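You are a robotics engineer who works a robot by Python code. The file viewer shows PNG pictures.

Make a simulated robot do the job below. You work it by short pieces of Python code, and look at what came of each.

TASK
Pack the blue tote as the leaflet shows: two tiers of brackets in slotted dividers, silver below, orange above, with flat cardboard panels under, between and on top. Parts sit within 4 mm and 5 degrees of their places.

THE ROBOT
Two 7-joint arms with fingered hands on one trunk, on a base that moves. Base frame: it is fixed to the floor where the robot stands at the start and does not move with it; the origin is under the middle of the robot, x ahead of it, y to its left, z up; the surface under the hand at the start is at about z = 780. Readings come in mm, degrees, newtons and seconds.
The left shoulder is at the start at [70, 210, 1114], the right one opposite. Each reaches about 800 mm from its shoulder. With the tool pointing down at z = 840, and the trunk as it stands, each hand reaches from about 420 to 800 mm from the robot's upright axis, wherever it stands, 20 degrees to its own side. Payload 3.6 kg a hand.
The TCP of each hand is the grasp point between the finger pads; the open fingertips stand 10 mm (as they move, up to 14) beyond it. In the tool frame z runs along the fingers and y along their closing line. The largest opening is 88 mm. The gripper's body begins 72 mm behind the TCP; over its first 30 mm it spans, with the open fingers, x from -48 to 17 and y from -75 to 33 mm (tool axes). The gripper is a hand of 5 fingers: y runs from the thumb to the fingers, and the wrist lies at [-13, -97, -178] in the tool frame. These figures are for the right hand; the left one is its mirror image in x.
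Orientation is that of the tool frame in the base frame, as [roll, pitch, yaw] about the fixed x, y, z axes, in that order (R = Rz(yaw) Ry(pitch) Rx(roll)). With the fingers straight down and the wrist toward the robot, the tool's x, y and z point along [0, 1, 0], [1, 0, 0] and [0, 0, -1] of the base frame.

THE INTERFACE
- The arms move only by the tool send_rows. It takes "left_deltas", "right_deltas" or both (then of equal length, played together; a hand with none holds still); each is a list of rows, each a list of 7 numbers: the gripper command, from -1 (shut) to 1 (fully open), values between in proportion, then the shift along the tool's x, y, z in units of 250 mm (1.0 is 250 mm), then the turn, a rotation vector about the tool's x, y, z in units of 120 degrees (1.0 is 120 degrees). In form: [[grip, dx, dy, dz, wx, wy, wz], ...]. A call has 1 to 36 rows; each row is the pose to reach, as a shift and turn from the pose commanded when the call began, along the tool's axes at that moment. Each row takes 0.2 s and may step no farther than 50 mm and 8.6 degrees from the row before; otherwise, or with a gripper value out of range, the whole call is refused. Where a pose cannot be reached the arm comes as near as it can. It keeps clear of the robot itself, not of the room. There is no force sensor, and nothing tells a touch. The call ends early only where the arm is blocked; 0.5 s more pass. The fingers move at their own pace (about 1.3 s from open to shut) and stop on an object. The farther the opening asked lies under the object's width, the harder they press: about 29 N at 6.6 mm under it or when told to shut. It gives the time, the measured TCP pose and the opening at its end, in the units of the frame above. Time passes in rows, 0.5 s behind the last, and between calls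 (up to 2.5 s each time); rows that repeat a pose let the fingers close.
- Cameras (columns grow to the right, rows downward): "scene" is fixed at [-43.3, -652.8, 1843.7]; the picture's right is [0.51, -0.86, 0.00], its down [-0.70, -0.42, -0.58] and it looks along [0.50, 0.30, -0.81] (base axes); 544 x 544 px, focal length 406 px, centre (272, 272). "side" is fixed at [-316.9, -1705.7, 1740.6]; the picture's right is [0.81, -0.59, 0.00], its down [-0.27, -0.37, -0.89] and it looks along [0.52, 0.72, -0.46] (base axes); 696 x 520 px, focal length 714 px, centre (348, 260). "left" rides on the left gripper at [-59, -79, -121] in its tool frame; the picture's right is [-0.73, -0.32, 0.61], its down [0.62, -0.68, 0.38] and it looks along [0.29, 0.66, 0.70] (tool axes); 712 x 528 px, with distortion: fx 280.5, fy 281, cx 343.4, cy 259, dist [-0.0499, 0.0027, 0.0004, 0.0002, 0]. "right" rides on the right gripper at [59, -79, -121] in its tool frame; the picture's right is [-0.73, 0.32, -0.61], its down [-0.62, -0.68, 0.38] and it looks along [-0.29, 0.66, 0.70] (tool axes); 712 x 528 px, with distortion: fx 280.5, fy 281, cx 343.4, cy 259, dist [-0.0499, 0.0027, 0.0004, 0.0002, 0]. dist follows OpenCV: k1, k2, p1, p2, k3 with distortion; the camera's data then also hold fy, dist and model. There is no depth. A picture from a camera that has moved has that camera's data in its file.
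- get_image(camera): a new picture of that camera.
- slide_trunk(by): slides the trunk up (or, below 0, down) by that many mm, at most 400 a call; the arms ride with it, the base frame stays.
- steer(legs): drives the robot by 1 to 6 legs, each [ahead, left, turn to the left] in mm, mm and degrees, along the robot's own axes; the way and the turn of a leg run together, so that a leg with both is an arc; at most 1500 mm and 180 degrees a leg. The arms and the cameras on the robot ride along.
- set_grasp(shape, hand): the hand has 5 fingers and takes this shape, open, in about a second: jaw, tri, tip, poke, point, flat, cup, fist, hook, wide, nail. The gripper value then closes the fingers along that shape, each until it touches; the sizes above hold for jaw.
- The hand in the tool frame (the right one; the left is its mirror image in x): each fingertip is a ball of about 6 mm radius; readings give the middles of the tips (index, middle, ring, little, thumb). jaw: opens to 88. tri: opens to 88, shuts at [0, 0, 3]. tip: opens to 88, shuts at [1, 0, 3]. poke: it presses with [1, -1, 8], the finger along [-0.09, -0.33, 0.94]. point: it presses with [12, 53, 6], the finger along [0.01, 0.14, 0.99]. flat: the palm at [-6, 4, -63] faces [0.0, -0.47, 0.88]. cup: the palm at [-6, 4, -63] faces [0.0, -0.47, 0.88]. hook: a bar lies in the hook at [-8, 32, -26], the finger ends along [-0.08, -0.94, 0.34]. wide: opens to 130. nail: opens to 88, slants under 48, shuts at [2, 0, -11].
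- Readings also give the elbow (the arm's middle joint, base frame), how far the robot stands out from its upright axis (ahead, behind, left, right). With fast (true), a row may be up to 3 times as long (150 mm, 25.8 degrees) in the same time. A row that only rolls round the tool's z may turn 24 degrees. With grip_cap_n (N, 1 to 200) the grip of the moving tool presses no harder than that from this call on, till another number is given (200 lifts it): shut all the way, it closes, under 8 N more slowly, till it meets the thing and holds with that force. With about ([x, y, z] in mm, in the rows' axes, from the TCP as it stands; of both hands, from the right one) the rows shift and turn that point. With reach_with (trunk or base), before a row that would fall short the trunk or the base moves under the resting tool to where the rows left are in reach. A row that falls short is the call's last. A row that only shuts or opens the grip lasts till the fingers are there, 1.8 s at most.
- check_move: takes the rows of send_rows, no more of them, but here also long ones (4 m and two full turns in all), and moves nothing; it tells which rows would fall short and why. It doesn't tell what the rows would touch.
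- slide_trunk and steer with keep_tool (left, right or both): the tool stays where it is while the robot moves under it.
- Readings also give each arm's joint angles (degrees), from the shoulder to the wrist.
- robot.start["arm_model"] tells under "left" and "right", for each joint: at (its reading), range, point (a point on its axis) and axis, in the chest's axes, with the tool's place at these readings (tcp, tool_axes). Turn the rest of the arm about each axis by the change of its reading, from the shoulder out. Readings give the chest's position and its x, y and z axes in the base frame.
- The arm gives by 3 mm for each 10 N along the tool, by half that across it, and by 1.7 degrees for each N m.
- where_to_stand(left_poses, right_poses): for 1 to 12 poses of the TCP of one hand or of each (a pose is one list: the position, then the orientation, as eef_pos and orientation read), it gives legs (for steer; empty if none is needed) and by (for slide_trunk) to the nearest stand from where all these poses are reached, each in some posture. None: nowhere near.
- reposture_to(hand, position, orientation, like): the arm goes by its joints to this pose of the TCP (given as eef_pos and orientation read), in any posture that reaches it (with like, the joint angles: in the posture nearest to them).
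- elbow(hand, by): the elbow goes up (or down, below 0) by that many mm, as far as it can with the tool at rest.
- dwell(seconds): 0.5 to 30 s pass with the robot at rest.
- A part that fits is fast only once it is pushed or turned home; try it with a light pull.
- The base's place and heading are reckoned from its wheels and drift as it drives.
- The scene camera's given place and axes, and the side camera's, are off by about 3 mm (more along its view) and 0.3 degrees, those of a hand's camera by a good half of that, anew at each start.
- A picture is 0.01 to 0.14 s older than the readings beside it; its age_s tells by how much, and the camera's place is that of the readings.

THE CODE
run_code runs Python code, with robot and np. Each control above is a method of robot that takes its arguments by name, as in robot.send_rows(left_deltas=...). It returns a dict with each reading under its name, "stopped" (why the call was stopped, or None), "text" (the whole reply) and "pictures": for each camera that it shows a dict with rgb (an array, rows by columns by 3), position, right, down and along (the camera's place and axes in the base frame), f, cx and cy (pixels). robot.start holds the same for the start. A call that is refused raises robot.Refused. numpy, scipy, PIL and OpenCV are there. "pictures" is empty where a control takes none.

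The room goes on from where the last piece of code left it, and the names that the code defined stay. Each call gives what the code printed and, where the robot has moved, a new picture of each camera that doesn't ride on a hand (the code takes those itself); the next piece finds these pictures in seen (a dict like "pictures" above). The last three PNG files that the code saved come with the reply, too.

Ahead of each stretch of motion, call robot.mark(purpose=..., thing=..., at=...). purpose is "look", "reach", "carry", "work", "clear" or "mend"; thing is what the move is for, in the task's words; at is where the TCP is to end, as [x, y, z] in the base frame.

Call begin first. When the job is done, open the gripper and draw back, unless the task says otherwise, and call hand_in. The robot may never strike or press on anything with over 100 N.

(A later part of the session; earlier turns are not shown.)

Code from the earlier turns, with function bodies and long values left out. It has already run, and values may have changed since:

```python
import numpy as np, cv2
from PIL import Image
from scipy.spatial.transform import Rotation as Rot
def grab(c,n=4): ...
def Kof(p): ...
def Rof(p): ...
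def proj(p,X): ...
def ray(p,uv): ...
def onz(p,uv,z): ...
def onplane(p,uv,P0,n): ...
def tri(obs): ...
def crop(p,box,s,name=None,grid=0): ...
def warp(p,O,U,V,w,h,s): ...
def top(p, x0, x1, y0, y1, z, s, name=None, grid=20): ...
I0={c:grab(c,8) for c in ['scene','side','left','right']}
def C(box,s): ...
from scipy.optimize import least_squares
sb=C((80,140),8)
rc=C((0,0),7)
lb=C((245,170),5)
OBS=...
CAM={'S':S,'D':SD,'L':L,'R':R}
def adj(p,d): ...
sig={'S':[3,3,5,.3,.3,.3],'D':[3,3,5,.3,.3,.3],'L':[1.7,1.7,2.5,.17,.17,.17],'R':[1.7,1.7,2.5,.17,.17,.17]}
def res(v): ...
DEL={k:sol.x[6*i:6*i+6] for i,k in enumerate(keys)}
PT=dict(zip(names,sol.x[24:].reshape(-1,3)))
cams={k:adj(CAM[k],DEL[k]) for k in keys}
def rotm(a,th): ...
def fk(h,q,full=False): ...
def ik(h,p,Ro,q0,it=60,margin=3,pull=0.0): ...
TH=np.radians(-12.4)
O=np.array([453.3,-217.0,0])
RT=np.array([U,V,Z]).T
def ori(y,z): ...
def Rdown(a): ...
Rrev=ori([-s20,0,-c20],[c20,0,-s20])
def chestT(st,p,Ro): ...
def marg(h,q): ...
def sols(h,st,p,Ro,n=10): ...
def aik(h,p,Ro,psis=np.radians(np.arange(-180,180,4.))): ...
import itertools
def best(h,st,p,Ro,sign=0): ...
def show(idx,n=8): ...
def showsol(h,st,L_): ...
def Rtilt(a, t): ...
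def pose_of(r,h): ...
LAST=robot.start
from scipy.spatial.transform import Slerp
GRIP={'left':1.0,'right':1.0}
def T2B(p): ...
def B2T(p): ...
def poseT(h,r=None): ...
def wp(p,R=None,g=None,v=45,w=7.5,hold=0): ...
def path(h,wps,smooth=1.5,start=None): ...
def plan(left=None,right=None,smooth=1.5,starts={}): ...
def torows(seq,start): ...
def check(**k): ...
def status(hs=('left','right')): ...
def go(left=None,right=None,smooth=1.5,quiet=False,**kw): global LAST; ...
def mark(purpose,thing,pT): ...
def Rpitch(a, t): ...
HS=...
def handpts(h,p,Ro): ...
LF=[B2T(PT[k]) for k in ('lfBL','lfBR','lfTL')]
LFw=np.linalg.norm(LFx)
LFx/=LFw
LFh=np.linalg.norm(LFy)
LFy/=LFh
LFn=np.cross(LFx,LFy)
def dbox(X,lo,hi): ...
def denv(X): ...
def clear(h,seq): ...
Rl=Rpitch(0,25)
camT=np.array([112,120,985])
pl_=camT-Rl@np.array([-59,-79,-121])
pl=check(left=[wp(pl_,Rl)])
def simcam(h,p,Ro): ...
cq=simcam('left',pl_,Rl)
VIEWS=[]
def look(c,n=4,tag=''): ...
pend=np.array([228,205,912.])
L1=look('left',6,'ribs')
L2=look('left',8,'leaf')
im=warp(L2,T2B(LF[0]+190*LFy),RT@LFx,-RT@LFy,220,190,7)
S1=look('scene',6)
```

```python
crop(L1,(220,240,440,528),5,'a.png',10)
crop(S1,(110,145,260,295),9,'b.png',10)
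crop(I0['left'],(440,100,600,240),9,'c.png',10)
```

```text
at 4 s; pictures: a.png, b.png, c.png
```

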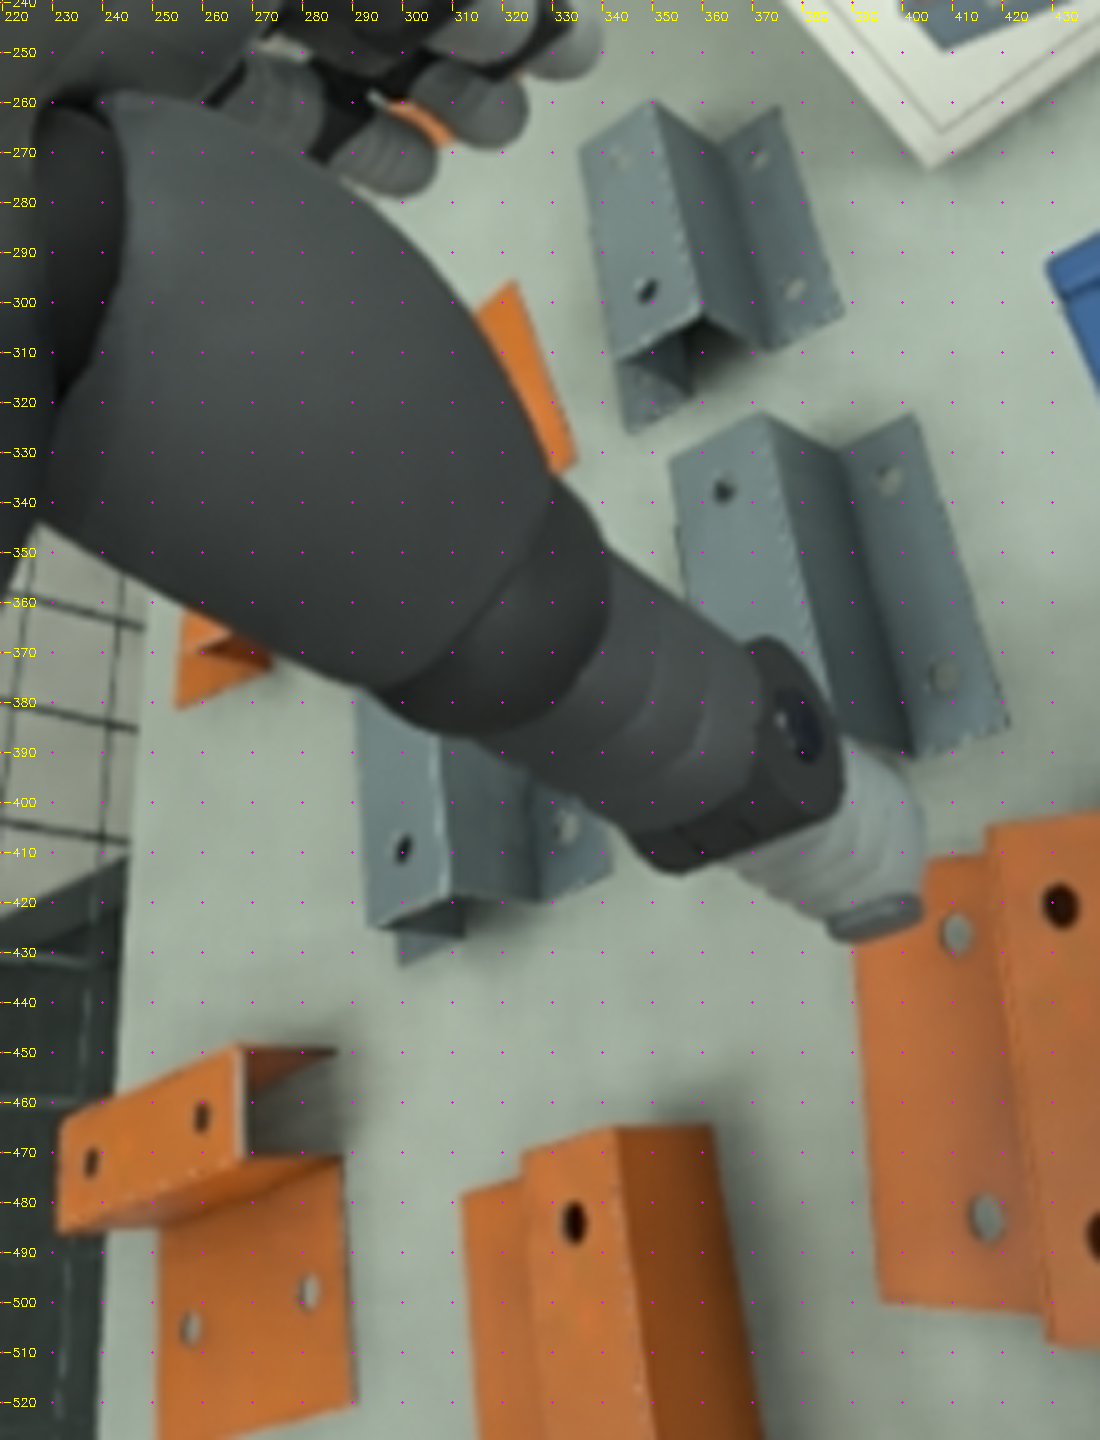

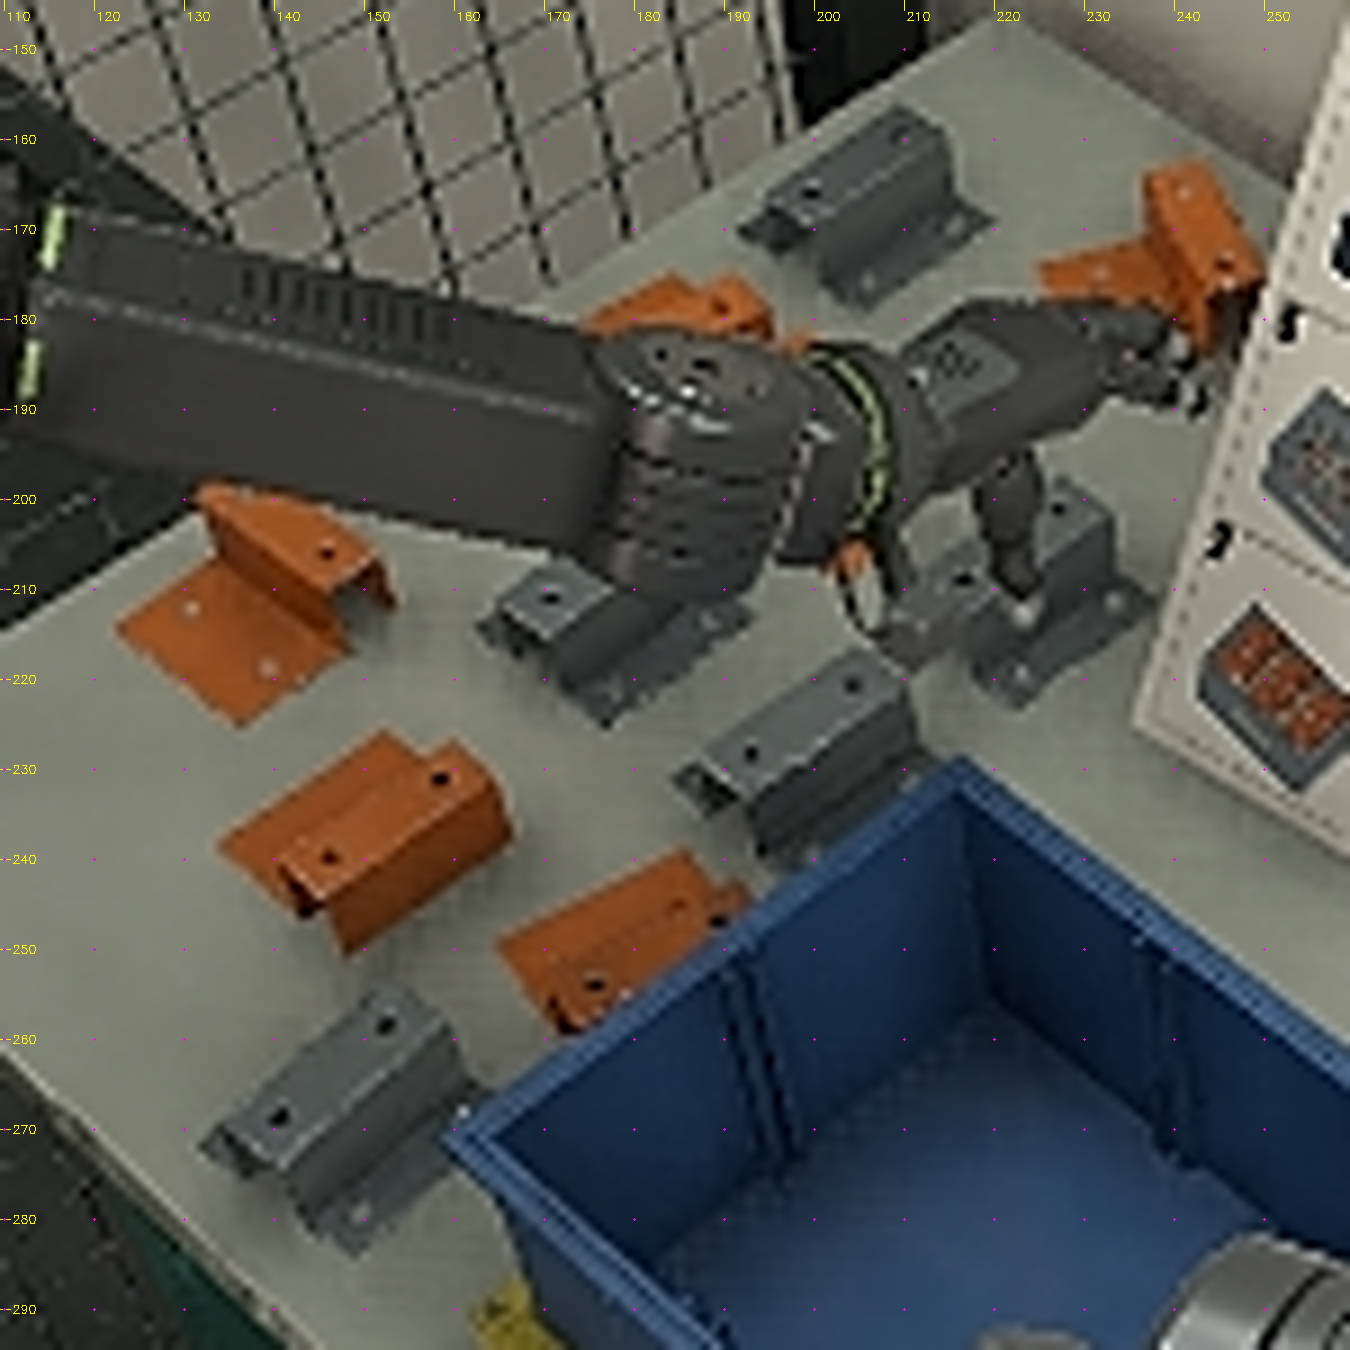

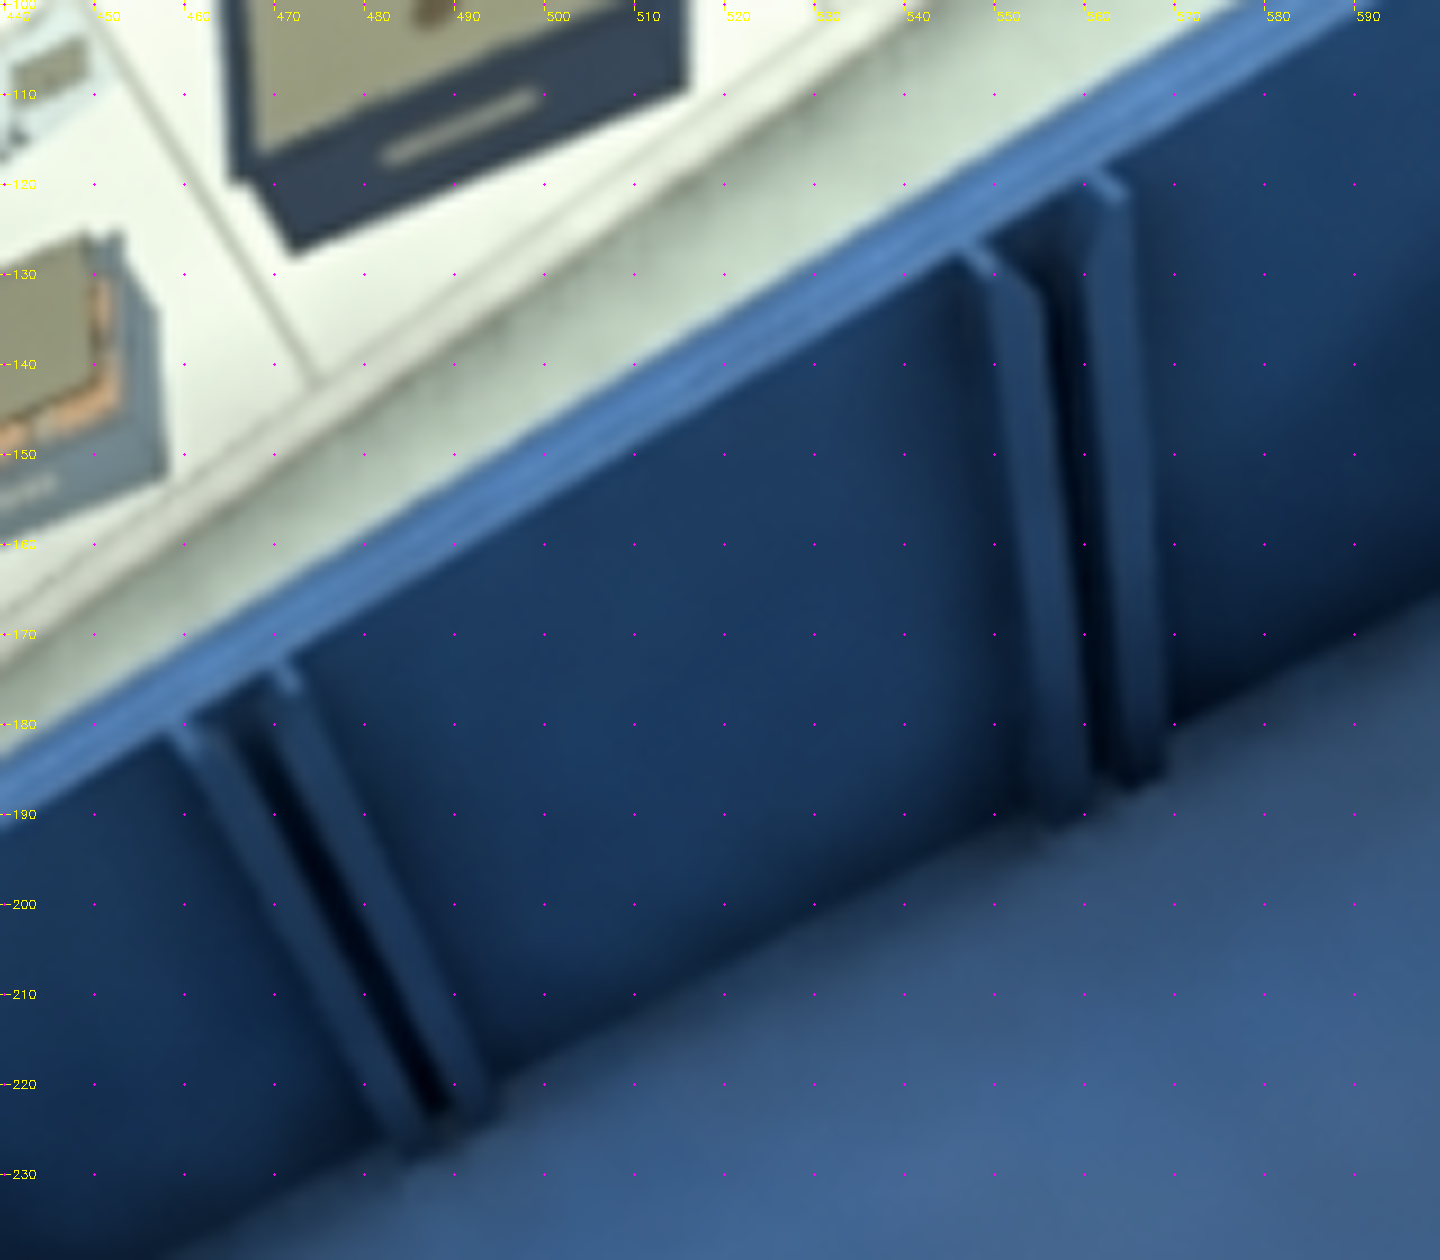

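```python
e1=C((380,360),6);e2=C((410,190),6);e3=C((440,100),9);e4=C((220,240),5);e5=C((195,360),6);e6=C((110,145),9)
def add(n,*o): OBS.setdefault(n,[]).extend(o)
add('O1f',('L1',e1(312,367)));add('O1n',('L1',e1(371,767)))
add('O1hf',('L1',e1(188,400)),('L',lb(651,707)));add('O1hn',('L1',e1(224,741)),('L',lb(658,857)))
add('O1tFL',('L1',e1(222,272)),('L',lb(665,620)));add('O1tFR',('L1',e1(384,253)),('L',lb(742,600)))
add('O1tNL',('L1',e1(296,890)),('L',lb(677,876)));add('O1tNR',('L1',e1(484,909)),('L',lb(762,865)))
add('O1bNR',('L1',e1(575,871)),('L',lb(817,882)));add('O1bNL',('L1',e1(96,843)),('L',lb(594,912)))
add('FLo',('L1',e2(113,617)));add('FLi',('L1',e2(235,650)));add('FLf',('L1',e2(497,891)))
add('r1t',('L1',e2(1038,253)),('L',e3(190,745)));add('r2t',('L1',e2(1180,177)),('L',e3(297,685)))
add('r1a',('L1',e2(1094,665)),('L',e3(405,1165)));add('r2b',('L1',e2(1203,612)),('L',e3(502,1118)))
add('SCn',('L1',e4(647,291)),('L2',e5(948,563)));add('SCf',('L1',e4(622,160)));add('SBf',('L1',e4(724,490)))
add('SDn',('L1',e4(404,849)),('S',e6(551,598)));add('O2f',('L1',e4(574,1222)))
add('O5r',('L1',e4(202,1117)),('S',e6(327,553)));add('O5hr',('L1',e4(310,1292)),('S',e6(268,667)));add('O5hl',('L1',e4(190,1329)),('S',e6(192,607)),('L',lb(138,1026)))
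add('SChn',('L1',e4(795,289)),('L2',e5(1295,569)),('L',lb(572,326)),('S',e6(1020,672)));add('SChf',('L1',e4(760,158)),('L',lb(550,236)),('S',e6(1115,601)))
add('SBhf',('L1',e4(890,477)),('L',lb(628,444)));add('SBhn',('L1',e4(944,677)),('L',lb(650,562)))
add('SDh1',('L1',e4(568,825)));add('lfBL',('L1',e4(930,170)))
add('O3c2',('L1',e4(515,281)),('L2',e5(741,420)));add('O3c1',('L1',e4(577,461)),('L2',e5(803,928)))
add('SCbNR',('L1',e4(845,315)),('L2',e5(1412,661)));add('SCbFR',('L1',e4(779,105)),('L2',e5(1257,101)));add('SCbNL',('L1',e4(627,435)),('L2',e5(907,895)))
add('SCtNL',('L1',e4(617,361)),('L2',e5(860,737)));add('SCtNR',('L1',e4(702,314)),('L2',e5(1060,643)))
add('O3f',('L2',e5(331,648)));add('O3n',('L2',e5(294,988)),('S',sb(885,428)));add('O4f',('L2',e5(157,754)),('S',sb(880,313)))
add('O3hf',('L2',e5(642,584)),('S',sb(1031,446)),('R',rc(787,78)));add('O3hn',('L2',e5(659,908)),('S',sb(967,512)),('R',rc(634,96)))
add('SEn',('L2',e5(196,425)));add('SEf',('L2',e5(257,228)))
CAM.update(L1=L1,L2=L2)
# automatic matches on the leaflet
def leafim(c,s=2.5): 
    g=cv2.cvtColor(warp(c,T2B(LF[0]+LFh*LFy),RT@LFx,-RT@LFy,LFw,LFh,s),cv2.COLOR_RGB2GRAY).astype(np.float32); return g
def leafpt(x,y,s=2.5): return T2B(LF[0]+LFh*LFy+x/s*LFx-y/s*LFy)
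def subpk(m):
    _,mx,_,(x,y)=cv2.minMaxLoc(m)
    if x in (0,m.shape[1]-1) or y in (0,m.shape[0]-1): return None
    dx=.5*(m[y,x-1]-m[y,x+1])/(m[y,x-1]-2*m[y,x]+m[y,x+1]); dy=.5*(m[y-1,x]-m[y+1,x])/(m[y-1,x]-2*m[y,x]+m[y+1,x])
    return x+dx,y+dy,mx
lim={k:leafim(adj(CAM[k],DEL[k[0]])) for k in ['L','L1','L2','R','S']}
ref=cv2.GaussianBlur(lim['L1'],(0,0),1.5)
pts=cv2.goodFeaturesToTrack(ref,60,0.03,55,blockSize=25).reshape(-1,2).astype(int); cnt=0
for x,y in pts:
    if min(x,y)<55 or x>ref.shape[1]-55 or y>ref.shape[0]-55: continue
    o=[]
    for k in lim:
        c=adj(CAM[k],DEL[k[0]]); cor=proj(c,np.array([leafpt(x+a,y+b) for a in(-45,45) for b in(-45,45)]))
        if cor.min()<1 or cor[:,0].max()>c['rgb'].shape[1]-2: continue
        r=subpk(cv2.matchTemplate(lim[k][y-50:y+51,x-50:x+51],ref[y-30:y+31,x-30:x+31],cv2.TM_CCOEFF_NORMED))
        if r and r[2]>.85: o.append((k,proj(c,leafpt(x+r[0]-20,y+r[1]-20))))
    if len(o)>=3 and 'L1' in [a for a,_ in o]: OBS['lf%d'%cnt]=o; cnt+=1
print(cnt)
from scipy.sparse import lil_matrix
def BA():
    global DEL,PT,cams
    names=list(OBS); vk=[k for k in CAM if k[0] in 'LR']; nc=24+6*len(vk)
    X0=np.array([tri([(adj(CAM[c],DEL[c[0]]),uv) for c,uv in OBS[n]])[0] for n in names])
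    idx={k:[(i,uv) for i,n in enumerate(names) for c,uv in OBS[n] if c==k] for k in CAM}
    wt={k:np.array([.2 if names[i][2:].isdigit() and names[i][:2]=='lf' else .4 for i,_ in v]) for k,v in idx.items()}
    def mk(v):
        cs={}
        for k in CAM:
            i='SDLR'.index(k[0]); d=v[6*i:6*i+6].copy()
            if k in vk: j=24+6*vk.index(k); d+=v[j:j+6]
            cs[k]=adj(CAM[k],d)
        return cs
    def res(v):
        cs=mk(v); X=v[nc:].reshape(-1,3); r=[v[6*i:6*i+6]/sig[k] for i,k in enumerate('SDLR')]+[v[24:nc]/np.tile([.4,.4,.4,.07,.07,.07],len(vk))]
        for k,o in idx.items(): r.append(((proj(cs[k],X[[i for i,_ in o]])-np.array([uv for _,uv in o]))/wt[k][:,None]).ravel())
        return np.concatenate(r)
    s=least_squares(res,np.r_[np.concatenate([DEL[k] for k in 'SDLR']),np.zeros(nc-24),X0.ravel()],loss='soft_l1',max_nfev=40)
    DEL={k:s.x[6*i:6*i+6] for i,k in enumerate('SDLR')}; PT=dict(zip(names,s.x[nc:].reshape(-1,3))); cams=mk(s.x)
    cov=np.linalg.inv(s.jac.T@s.jac); sd=np.sqrt(np.diag(cov))
    for i,k in enumerate('SDLR'): print(k,np.round(DEL[k],2).tolist(),np.round(sd[6*i:6*i+6],2).tolist())
    for j,k in enumerate(vk): print(k,np.round(s.x[24+6*j:30+6*j],2).tolist())
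BA()
for n in PT:
    if not n[2:].isdigit(): print(n,B2T(PT[n]),max(round(np.linalg.norm(proj(cams[c],PT[n])-uv),1) for c,uv in OBS[n]),end=' | ')
```

```text
39
S [-0.05, -1.53, 2.39, -0.03, -0.59, -0.13] [2.0, 2.26, 2.48, 0.11, 0.11, 0.11]
D [-0.75, -0.56, 5.23, -0.16, -0.11, -0.16] [2.41, 2.52, 4.64, 0.08, 0.09, 0.15]
L [-0.08, 1.05, 2.12, 0.24, 0.07, 0.18] [1.39, 1.6, 1.64, 0.12, 0.09, 0.11]
R [1.63, 1.34, -0.83, 0.09, -0.09, -0.09] [1.37, 1.5, 1.5, 0.12, 0.13, 0.11]
L [-0.01, 0.07, -0.33, -0.02, 0.0, 0.07]
R [0.07, 0.06, -0.02, 0.01, -0.01, -0.01]
L1 [0.21, -0.06, 0.6, 0.04, 0.03, -0.03]
L2 [-0.2, 0.04, -0.04, 0.01, -0.02, -0.0]
p1TL [ 335.7 -242.4  965.5] 0.4 | p1TR [ 336.2 -527.3  964.7] 0.2 | p2TL [ 383.5 -242.6  965.5] 0.2 | p2TR [ 383.6 -527.2  966.1] 0.1 | p3TL [ 436.5 -244.3  965.2] 0.0 | p3TR [ 438.5 -526.9  963.5] 0.1 | hU [ 313.3 -386.1  905.8] 0.0 | hL [ 295.2 -385.7  853.1] 0.1 | prL [ 255.6 -267.1  790.4] 0.3 | prR [ 255.5 -503.7  789.3] 0.0 | l2L [ 149.1 -237.5  833.3] 0.4 | l2R [ 149.3 -534.6  833. ] 0.2 | l1L [ 101.6 -237.2  834. ] 0.3 | l1R [ 101.3 -534.2  834.7] 0.4 | s4L [  53.8 -286.3  832.3] 0.3 | s4R [  53.8 -483.9  832.6] 0.1 | s3L [   5.7 -287.5  833.1] 0.2 | s3R [   6.2 -483.5  833.2] 0.4 | s2L [ -42.1 -286.5  832.1] 0.3 | s2R [ -41.7 -484.   834.1] 0.1 | s1L [ -90.3 -286.6  832.7] 0.4 | s1R [ -89.7 -484.7  832.4] 0.7 | drL [ -66.5 -307.   786. ] 0.5 | drR [ -66.3 -463.5  784.9] 0.5 | SFr [ -50.5 -252.2  818.2] 0.0 | SFl [ -50.4 -202.4  817.2] 0.1 | lfBR [ 267.5 -209.3  785.7] 0.7 | lfBL [230.3 210.4 784.1] 0.6 | lfTR [ 417.1 -195.1 1045.1] 0.2 | lfTL [ 376.6  221.6 1047. ] 0.0 | dot1 [ 287.  -147.7  831.9] 0.1 | dot2 [ 278.9 -148.1  818.4] 0.3 | SAn [-118.9  269.6  819.3] 0.1 | O1n [ -6.4 237.5 817.6] 0.2 | O1f [ 42.8 228.  817.2] 0.1 | SBn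 [103.  280.6 816.8] 0.3 | SBf [152.9 279.7 816.5] 0.5 | SCn [220.  290.5 816. ] 0.3 | SCf [268.8 289.2 817.7] 0.5 | SEn [328.4 505.2 816.7] 0.2 | SEf [377.6 505.2 817.2] 0.1 | O3f [255.8 426.  818. ] 0.2 | O6r [414.5 343.4 819. ] 0.2 | O6l [437.5 389.9 818. ] 0.0 | O3c1 [207.8 353.1 778.3] 0.7 | O3c2 [286.2 368.  779.9] 0.4 | SDh1 [103.9 371.  783. ] 0.8 | SDh2 [154.  373.2 782.8] 0.6 | FLo [109.7 160.6 903.6] 1.2 | FLi [ 98.1 148.5 903.5] 0.9 | NLi [-99.9 149.9 901.9] 0.2 | FRo [ 110.3 -161.6  903. ] 0.4 | FRi [  98.7 -150.3  904.1] 0.2 | NRi [-100.2 -151.8  905.7] 0.2 | FLf [ 99.1 148.6 788.8] 1.2 | tabNL [-160.2  571.9  782.1] 0.6 | yNL [-113.4  162.2  802.5] 1.0 | yNR [-113.6 -163.8  804.4] 0.0 | yFR [ 110.7 -163.4  805.3] 0.5 | SDf [151.3 399.6 818.6] 0.1 | O2f [ 15.2 352.9 818.7] 0.3 | O1hf [ 50.4 266.4 784.4] 0.0 | O1hn [  1.6 276.6 784.3] 0.0 | O1tFL [ 60.2 238.3 816.1] 0.1 | O1tFR [ 54.4 211.  816.6] 0.1 | O1tNL [-17.9 253.9 817.4] 0.2 | O1tNR [-23.7 227.8 817.3] 0.3 | O1bNR [-23.3 226.9 783.4] 0.1 | O1bNL [ -7.9 303.9 785.5] 0.2 | r1t [ 93.   56.5 905.2] 0.3 | r2t [ 93.5  42.1 903.8] 0.3 | r1a [ 92.4  57.9 789.6] 0.0 | r2b [ 93.3  41.9 787.3] 0.1 | SDn [ 99.9 392.  823.7] 0.1 | O5r [ 56.9 476.8 820.3] 0.0 | O5hr [ 17.1 475.1 786.2] 0.4 | O5hl [ 14.8 524.1 787.2] 0.5 | SChn [220.8 262.9 780.4] 0.5 | SChf [270.5 261.8 781.6] 0.8 | SBhf [153.8 251.5 781.2] 0.0 | SBhn [101.  252.2 784.4] 0.6 | SCbNR [207.7 252.6 775.5] 0.1 | SCbFR [285.7 250.3 781.2] 0.2 | SCbNL [204.5 330.1 781.9] 0.1 | SCtNL [206.6 307.4 814.3] 0.5 | SCtNR [208.8 279.3 809.6] 0.4 | O3n [207.2 416.8 817.4] 0.1 | O4f [254.4 475.6 818.6] 0.1 | O3hf [267.3 391.9 780. ] 0.3 | O3hn [215.3 377.8 783.6] 0.3 |
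at 4 s; pictures: none, as the robot has not moved
```

```python
pB,RB=pose_of(LAST,'left'); print('cam from last reading',pB+RB@np.array([-59,-79,-121]),'in picture',L2['position'], 'start', pose_of(robot.start,'left')[0]+pose_of(robot.start,'left')[1]@np.array([-59,-79,-121]),I0['left']['position'])
RP=[('p1',(305,-385,878),Rrev),('p2',(353,-385,878),Rrev),('p2up',(300,-385,1000),Rrev),('p3',(406,-385,878),Rrev),('pl+',(0,0,826),Rdown(0)),('pl+hi',(0,0,948),Rdown(0)),('pl-',(0,0,795),Rdown(180)),('pl-hi',(0,0,930),Rdown(180)),('l2',(150,-385,822),Rdown(0)),('s1',(-90,-360,822),Rdown(0)),('s1hi',(-90,-360,890),Rdown(0)),('sh',(30,50,826),Rdown(90)),('shhi',(30,-50,948),Rdown(90)),('SF',(-50,-227,812),Rdown(0))]
LP2=[('SA',(-94,270,810),Rdown(-90)),('SAhi',(-94,270,945),Rdown(-90)),('O2',(-9,355,810),Rdown(-90)),('O5',(57,502,810),Rdown(0)),('nr',(-50,-100,820),Rdown(-90)),('nrhi',(-50,-100,945),Rdown(-90)),('nmhi',(-50,0,945),Rdown(-90))]
out=[]
for st in itertools.product([-460,-430,-400,-370,-340],[-90,-60,-30,0,30,60],[0,12.4,20,28],[1250,1300,1350,1390]):
    m=[int(best('right',st,p,Ro,-1)[1]) for nm,p,Ro in RP]+[int(best('left',st,p,Ro,-1)[1]) for nm,p,Ro in LP2]; out.append((st,m))
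print([r[0] for r in RP+LP2])
print('right');show([0,1,2,4,5,6,7,8,9,10,11,12,13],8)
print('right no pl+hi');show([0,1,2,6,7,8,9,10,11,12,13],8)
print('both');show([0,1,2,4,5,6,7,8,9,10,11,12,13,14,15,16,17,20],6)
```

```text
cam from last reading [586.5 -96.8 985.7] in picture [587.1 -97.6 986. ] start [ 327.3 -124.4 1181.6] [ 327.9 -123.9 1180.8]
['p1', 'p2', 'p2up', 'p3', 'pl+', 'pl+hi', 'pl-', 'pl-hi', 'l2', 's1', 's1hi', 'sh', 'shhi', 'SF', 'SA', 'SAhi', 'O2', 'O5', 'nr', 'nrhi', 'nmhi']
right
((-340, 30, 28, 1390), [45, 25, 33, -1, 28, 12, 27, 22, 44, 16, 13, 50, 23, 28, 39, 37, 23, 31, -1, -1, 27])
((-340, 0, 20, 1390), [46, 29, 41, -1, 26, 11, 23, 21, 60, 23, 19, 57, 27, 33, 41, 37, 24, 35, -1, 23, 38])
((-340, 0, 28, 1390), [56, 36, 56, -1, 26, 12, 26, 23, 42, 16, 10, 52, 23, 27, 39, 36, -1, -1, -1, -1, 31])
((-400, -60, 12.4, 1300), [37, 30, 36, -1, 8, 8, 12, 13, 53, 21, 8, 47, 33, 22, 37, 30, 17, 39, 34, 37, 33])
((-340, -30, 12.4, 1390), [42, 25, 43, -1, 23, 8, 17, 18, 63, 38, 26, 48, 32, 35, 42, 35, 25, 34, 28, 34, 36])
((-340, -30, 20, 1390), [54, 37, 51, -1, 23, 8, 22, 21, 62, 28, 20, 56, 27, 32, 41, 38, 19, 14, 21, 28, 38])
((-340, -30, 28, 1390), [61, 35, 29, -1, 22, 8, 26, 24, 42, 21, 13, 54, 23, 27, 37, 32, -1, -1, -1, 21, 35])
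((-430, -90, 20, 1300), [38, 30, 38, -1, 8, 7, 10, 12, 54, 21, 8, 49, 35, 22, 27, 23, -1, -1, 27, 31, 36])
right no pl+hi
((-340, -60, 20, 1390), [61, 36, 48, -1, 20, 5, 21, 21, 59, 29, 21, 51, 29, 31, 36, 34, -1, -1, 26, 32, 40])
((-370, 0, 20, 1350), [32, 30, 33, -1, 22, 1, 22, 20, 66, 24, 20, 53, 25, 29, 39, 34, 23, 42, -1, 21, 36])
((-340, -30, 20, 1390), [54, 37, 51, -1, 23, 8, 22, 21, 62, 28, 20, 56, 27, 32, 41, 38, 19, 14, 21, 28, 38])
((-340, 0, 12.4, 1350), [40, 32, 34, -1, 21, 3, 19, 19, 64, 33, 21, 50, 25, 29, 46, 26, 30, 59, 26, 30, 31])
((-340, 0, 20, 1390), [46, 29, 41, -1, 26, 11, 23, 21, 60, 23, 19, 57, 27, 33, 41, 37, 24, 35, -1, 23, 38])
((-340, 30, 12.4, 1350), [30, 30, 29, -1, 24, 6, 19, 19, 68, 22, 24, 51, 24, 30, 45, 23, 34, 66, 21, 25, 34])
((-370, -90, 28, 1390), [60, 40, 50, -1, 20, 1, 21, 21, 57, 27, 18, 54, 31, 29, 26, 28, -1, -1, -1, 27, 38])
((-370, -60, 28, 1390), [56, 36, 53, -1, 22, 3, 23, 21, 52, 26, 18, 59, 29, 28, 31, 32, -1, -1, -1, 22, 35])
both
((-340, 30, 28, 1390), [45, 25, 33, -1, 28, 12, 27, 22, 44, 16, 13, 50, 23, 28, 39, 37, 23, 31, -1, -1, 27])
((-340, 0, 20, 1390), [46, 29, 41, -1, 26, 11, 23, 21, 60, 23, 19, 57, 27, 33, 41, 37, 24, 35, -1, 23, 38])
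((-400, -60, 12.4, 1300), [37, 30, 36, -1, 8, 8, 12, 13, 53, 21, 8, 47, 33, 22, 37, 30, 17, 39, 34, 37, 33])
((-340, -30, 12.4, 1390), [42, 25, 43, -1, 23, 8, 17, 18, 63, 38, 26, 48, 32, 35, 42, 35, 25, 34, 28, 34, 36])
((-340, -30, 20, 1390), [54, 37, 51, -1, 23, 8, 22, 21, 62, 28, 20, 56, 27, 32, 41, 38, 19, 14, 21, 28, 38])
((-370, 30, 0, 1250), [20, 20, 16, -1, 7, 10, 12, 12, 56, 21, 10, 42, 28, 14, 27, 9, 37, 52, 35, 31, 18])
at 4 s; pictures: none, as the robot has not moved
```

```python
MASKP=np.array([(0,235),(60,250),(100,233),(170,213),(235,192),(264,195),(318,217),(345,245),(325,274),(305,280),(338,338),(388,366),(410,410),(400,432),(350,417),(230,350),(150,448),(129,528),(0,528)],np.float32)
def vis(h,uv):
    uv=np.array(uv,float)
    if not(8<uv[0]<704 and 8<uv[1]<520): return False
    if h=='right': uv=np.array([686.8-uv[0],uv[1]])
    if uv[0]<1 and uv[1]>235: return False
    return cv2.pointPolygonTest(MASKP,(float(uv[0]),float(uv[1])),False)<0
KEY=np.array([(100,150,904),(100,-150,904),(-100,150,904),(-100,-150,904),(0,150,904),(0,-150,904),(100,50,904),(-100,50,904),(0,0,840)],float)
res_=[]
for a in [-30,-45,-60,-75,-90]:
  for t in [-15,0,15]:
    for u in [-120,-90,-60,-30,0,30,60]:
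      for v in [230,260,290]:
        for z in [940,970,1000,1030]:
            Ro=Rpitch(a,t); p=np.array([u,v,z],float); X,r=handpts('left',p,Ro)
            if (X[:,1]-r).min()<195: continue
            cq=simcam('left',p,Ro); uv=proj(cq,np.array([T2B(k) for k in KEY]))
            if all(vis('left',x) for x in uv): res_.append((round(np.linalg.norm(KEY-B2T(cq['position']),axis=1).mean()),a,t,u,v,z,np.round(B2T(cq['position'])).tolist()))
res_.sort(); print(res_[:12])
STA=(-345,-20,14,1380)
def curst():
    c=B2T(LAST['chest position']); return (c[0],c[1],LAST['robot x, y, heading'][2]-np.degrees(TH),c[2])
def virt(st,p,Ro):
    pc,Rc=chestT(st,p,Ro); s=curst(); Rz=rotm([0,0,1],np.radians(s[2])); return Rz@pc+[s[0],s[1],s[3]],Rz@Rc
def vcheck(h,st,poses,g=1):
    seq=[virt(st,p,Ro)+(g,) for p,Ro in poses]
    print(robot.check_move(**{h+'_deltas':torows(seq,poseT(h))})['text'])
print(curst())
zr=Rrev[:,2]
Rmid=Rdown(90)
vcheck('right',STA,[((60,-330,1150),Rdown(60)),((150,-350,1050),Rdown(120)@rotm([1,0,0],0.3)),(np.array([305,-385,878])-90*zr+[0,0,30],Rrev),((305,-385,878),Rrev),((300,-385,930),Rrev),((200,-350,1030),Rrev),((60,-100,980),Rdown(180)),((0,0,930),Rdown(180)),((0,0,795),Rdown(180)),((0,0,950),Rdown(180)),((50,-200,960),Rdown(90)),((102,-385,900),Rdown(0)),((102,-385,822),Rdown(0)),((102,-385,948),Rdown(0)),((0,0,948),Rdown(0)),((0,0,826),Rdown(0))])
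```

```text
[(378, -60, 15, 30, 260, 970, [-74.0, 323.0, 1066.0]), (379, -75, 15, 60, 260, 940, [-24.0, 348.0, 1036.0]), (382, -45, 15, 0, 260, 1000, [-117.0, 294.0, 1096.0]), (385, -60, 15, 0, 260, 970, [-104.0, 323.0, 1066.0]), (388, -60, 15, 60, 260, 1000, [-44.0, 323.0, 1096.0]), (392, -75, 15, 60, 260, 970, [-24.0, 348.0, 1066.0]), (392, -45, 15, -30, 260, 1000, [-147.0, 294.0, 1096.0]), (392, -45, 15, 30, 260, 1030, [-87.0, 294.0, 1126.0]), (393, -60, 15, 30, 260, 1000, [-74.0, 323.0, 1096.0]), (394, -60, 15, -30, 260, 970, [-134.0, 323.0, 1066.0]), (395, -75, 15, 30, 260, 970, [-54.0, 348.0, 1066.0]), (397, -60, 15, 0, 290, 940, [-104.0, 353.0, 1036.0])]
(np.float64(-487.08090884639546), np.float64(113.24834761430058), np.float64(12.4), np.float64(1114.4))
every row is in reach
right fingertips at the last pose, as now bent (base frame): [[389.0, -73.0, 558.0], [387.0, -87.0, 557.0], [383.0, -100.0, 560.0], [378.0, -113.0, 576.0], [292.0, -54.0, 559.0]]
at 4 s; pictures: scene, side
```

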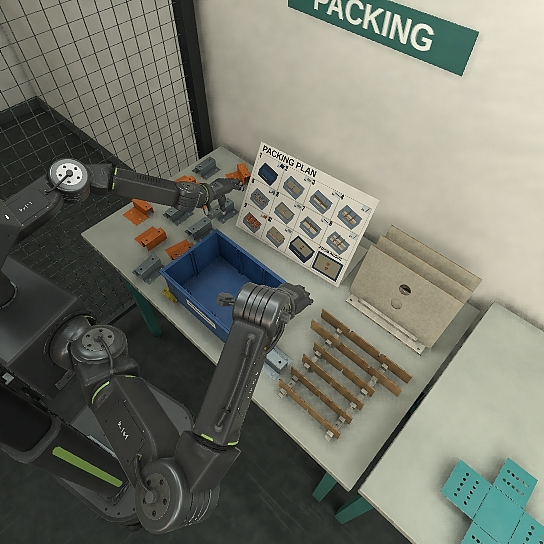

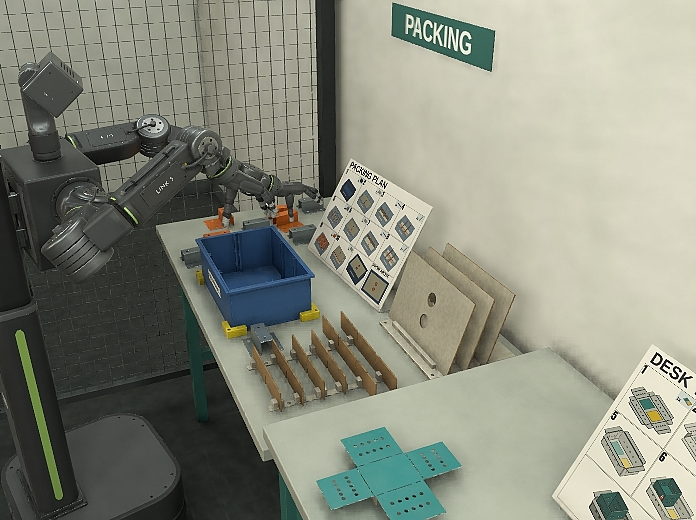

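```python
O0,TH0,RT0=O.copy(),TH,RT.copy()
def toT(p):
    c=p['cam']; q=adj(p,DEL[{'scene':'S','side':'D','left':'L','right':'R'}[c]])
    Oo,Rr=(O0,RT0) if c in('scene','side') else (p['O'],rotm([0,0,1],p['TH']))
    q['position']=Rr.T@(q['position']-Oo)
    for k in('right','down','along'): q[k]=Rr.T@q[k]
    q['raw']=p; return q
for c in I0: I0[c].update(cam=c,O=O0,TH=TH0,tag='start',pose={h:pose_of(robot.start,h) for h in('left','right')})
def see(c,n=4,tag=''): return toT(look(c,n,tag))
PTT={n:RT0.T@(x-O0) for n,x in PT.items()}
WAIT=(np.array([30,265,970.]),Rpitch(-60,15))
qL,m=best('left',STA,*WAIT,-1); print(qL,m)
def eul(Ro): return Rot.from_matrix(RT@Ro).as_euler('xyz',degrees=True).tolist()
mark('clear','leaflet',WAIT[0])
LAST=robot.slide_trunk(by=float(STA[3]-curst()[3])); status()
pv,Rv=virt(STA,*WAIT); print(pv)
LAST=robot.reposture_to(hand='left',position=T2B(pv).tolist(),orientation=eul(Rv),like=qL.tolist()); status()
```

```text
[ 38.7  60.3 -72.1  96.3 118.2 -33.4 -75.7] 45.804381509494064
left T [ 227.6  202.2 1173.8] y [0.907, -0.002, 0.421] z [0.421, -0.001, -0.907] w 87.6 q [97.2, -0.3, -122.5, 60.1, -140.2, 36.7, -87.1] elb [-161.  373. 1402.]
right T [ -78.3 -279.4 1402.1] y [0.977, 0.215, -0.002] z [-0.002, 0.001, -1.0] w 87.8 q [72.5, 116.3, -39.0, 115.2, 109.1, -80.7, 7.6] elb [-418. -377. 1437.]
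t 8.4 chest [-487.  113. 1379.] stopped None
[-104.   387.7  968.9]
left T [-69.6 398.2 953.1] y [0.343, -0.93, 0.131] z [0.289, -0.028, -0.957] w 87.6 q [39.5, 56.4, -71.5, 94.7, 99.6, -30.2, -74.4] elb [-390.  597. 1236.]
right T [ -78.8 -278.5 1402.5] y [0.977, 0.215, -0.002] z [-0.002, 0.001, -1.0] w 87.8 q [72.3, 116.0, -38.7, 114.8, 109.0, -81.0, 7.5] elb [-419. -376. 1434.]
t 12.7 chest [-487.  114. 1378.] stopped stopped (left hand): the arm was blocked; the commanded pose is now the measured one
at 13 s; pictures: scene, side
```

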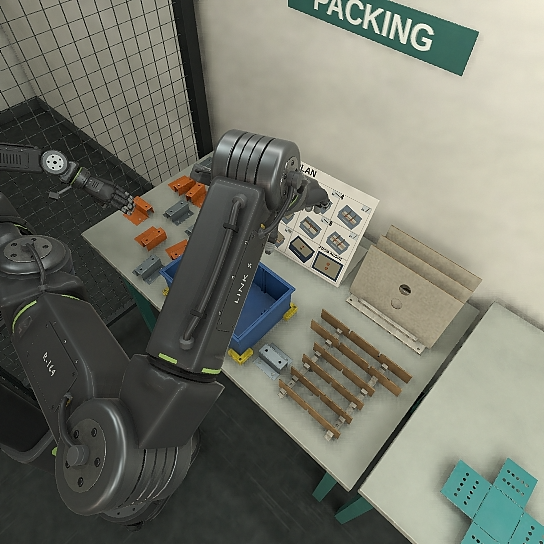

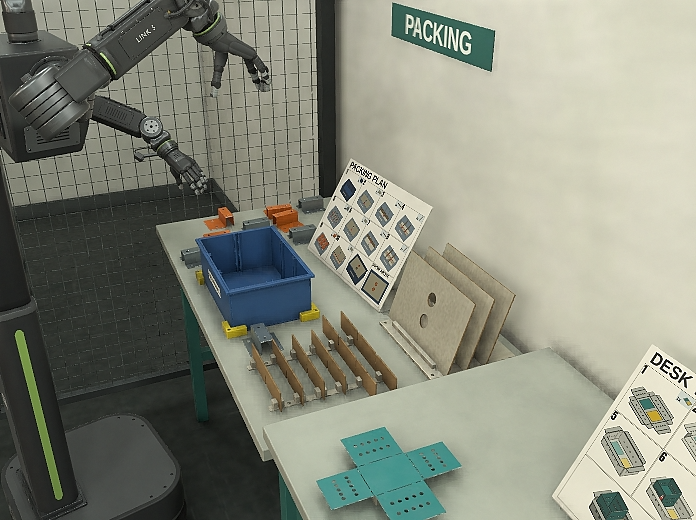

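```python
print(LAST['text'])
D2=see('side',4); S2=see('scene',4); Lw=see('left',2)
d=np.abs(D2['f32']-I0['side']['f32']).max(2); Image.fromarray(np.clip(d*4,0,255).astype(np.uint8)).resize((1392,1040)).save('a.png')
Image.fromarray(Lw['rgb']).save('b.png')
# joint-space line of the move
qa=np.array([97.2,-0.3,-122.5,60.1,-140.2,36.7,-87.1]); s=curst(); Rz=rotm([0,0,1],np.radians(s[2]))
for f in np.linspace(0,1,11):
    p,Ro,pts,_=fk('left',qa+(qL-qa)*f,True); print(round(f,1),Rz@p+[s[0],s[1],s[3]],Rz@pts[3]+[s[0],s[1],s[3]],Rz@pts[5]+[s[0],s[1],s[3]])
```

```text
t: 12.7
left_eef_pos: [470.8, 186.9, 953.1]
left_orientation: [172.2, -15.0, 9.9]
left_width: 87.6
left_shape: jaw
left_fingertips: [[-4.4, 49.1, 2.7], [8.5, 49.6, 3.0], [23.0, 50.2, 0.5], [36.0, 48.2, -16.2], [-0.1, -50.2, 0.9]]
left_joint angles: [39.5, 56.4, -71.5, 94.7, 99.6, -30.2, -74.4]
left_elbow: [200.9, 449.4, 1235.8]
right_eef_pos: [316.5, -472.1, 1402.5]
right_orientation: [-179.9, -0.1, 90.0]
right_width: 87.8
right_shape: jaw
right_fingertips: [[5.3, 48.8, 1.7], [-9.7, 49.6, 2.5], [-23.2, 49.9, -0.3], [-36.0, 47.9, -16.6], [0.4, -50.4, 1.0]]
right_joint angles: [72.3, 116.0, -38.7, 114.8, 109.0, -81.0, 7.5]
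right_elbow: [-36.1, -493.9, 1433.8]
trunk travel left (down, up): [-914.0, 26.0]
robot x, y, heading: [0.7, -0.1, -0.0]
stands out: [516.0, 267.0, 521.0, 566.0]
chest position: [1.8, -0.7, 1378.4]
chest axes: [[1.0, 0.0001, -0.0012], [-0.0001, 1.0, 0.0008], [0.0012, -0.0008, 1.0]]
stopped (left hand): the arm was blocked; the commanded pose is now the measured one
0.0 [ 224.9  205.7 1177. ] [-161.6  376.6 1401.7] [  61.7  219.  1296.8]
0.1 [ 171.3  181.2 1112.2] [-166.4  407.4 1372.6] [  52.4  246.8 1263. ]
0.2 [ 132.7  155.  1097.5] [-177.1  437.1 1343.6] [  39.5  275.1 1231.9]
0.3 [ 122.   153.2 1110.8] [-193.4  465.5 1316.1] [  23.5  304.2 1203.8]
0.4 [ 131.6  186.9 1121.8] [-215.1  492.1 1291.1] [   4.4  334.3 1178.8]
0.5 [ 141.5  249.  1109.3] [-241.3  516.9 1269.9] [ -17.7  365.3 1157.2]
0.6 [ 131.5  319.4 1069.6] [-271.3  539.6 1253.3] [ -42.5  396.9 1139.5]
0.7 [  92.5  376.  1016.1] [-304.   560.1 1242.2] [ -69.7  428.7 1126. ]
0.8 [ 29.8 405.  970.3] [-338.2  578.4 1237.1] [ -98.9  460.  1117.2]
0.9 [-41.4 405.7 951.3] [-372.6  594.4 1238.4] [-129.2  489.9 1113.7]
1.0 [-104.   389.2  968.9] [-405.7  608.  1246.1] [-159.7  517.8 1115.6]
at 13 s; pictures: a.png, b.png
```

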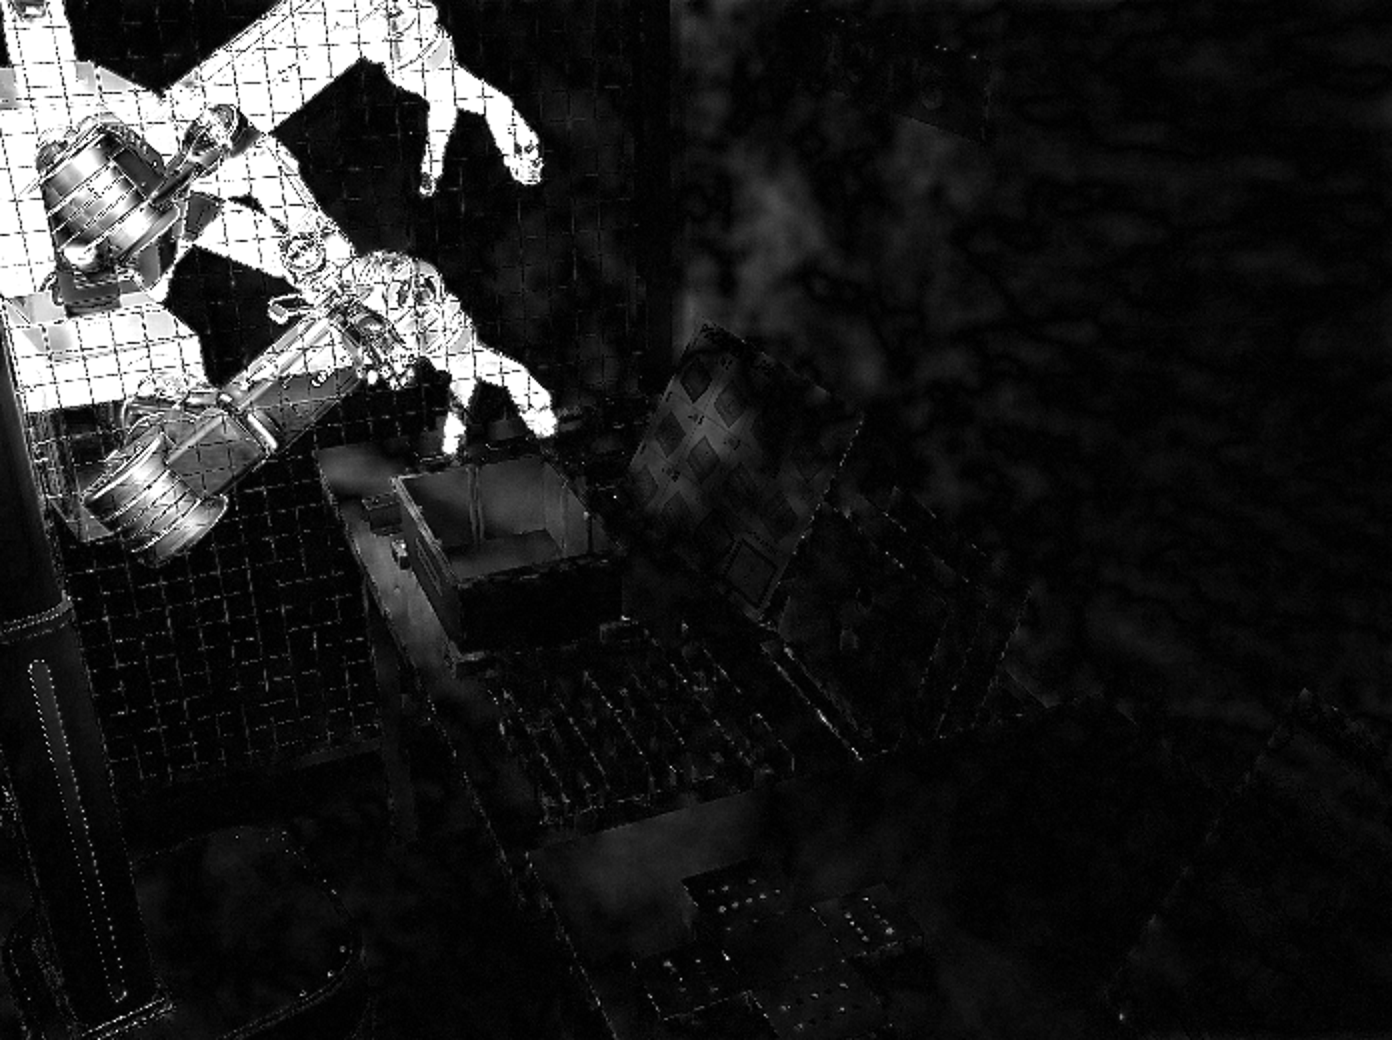

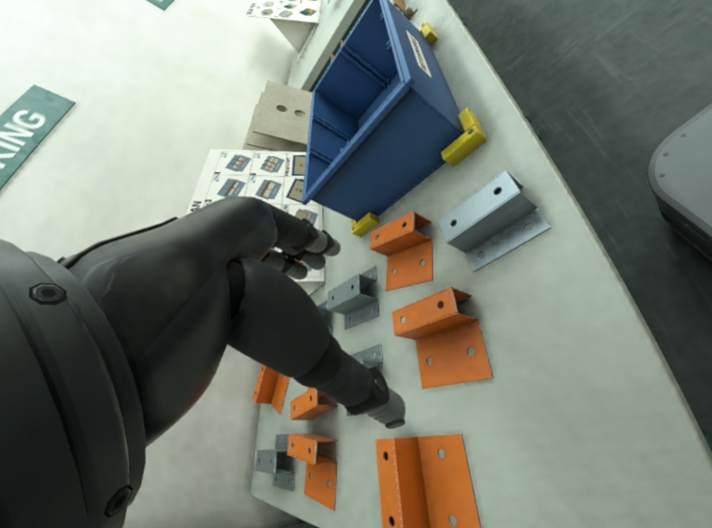

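```python
S0T,D0T,L0T,R0T=[toT(I0[c]) for c in('scene','side','left','right')]
L1T,L2T=toT(L1),toT(L2)
ims_=[]
for v in [660,720,780,840]:
    a=warp(S0T,[-300,v,1300],[1,0,0],[0,0,-1],950,1200,0.45); b=warp(D0T,[-300,v,1300],[1,0,0],[0,0,-1],950,1200,0.45);c=warp(L0T,[-300,v,1300],[1,0,0],[0,0,-1],950,1200,0.45)
    ims_.append(np.vstack([a,b,c]))
Image.fromarray(np.hstack(ims_)).save('a.png')
def vline(obs):
    A=[];b=[]
    for c,uv in obs:
        d=ray(c,uv); n=np.array([-d[1],d[0]]); n/=np.linalg.norm(n); A.append(n); b.append(n@c['position'][:2])
    return np.linalg.lstsq(np.array(A),np.array(b),rcond=None)[:2]
print(vline([(S0T,(203,140)),(D0T,(327,150)),(L0T,(60,140))]))
crop(S0T,(0,0,240,330),4,'b.png',20)
```

```text
(array([479. , 661.8]), array([3.1]))
at 13 s; pictures: a.png, b.png
```

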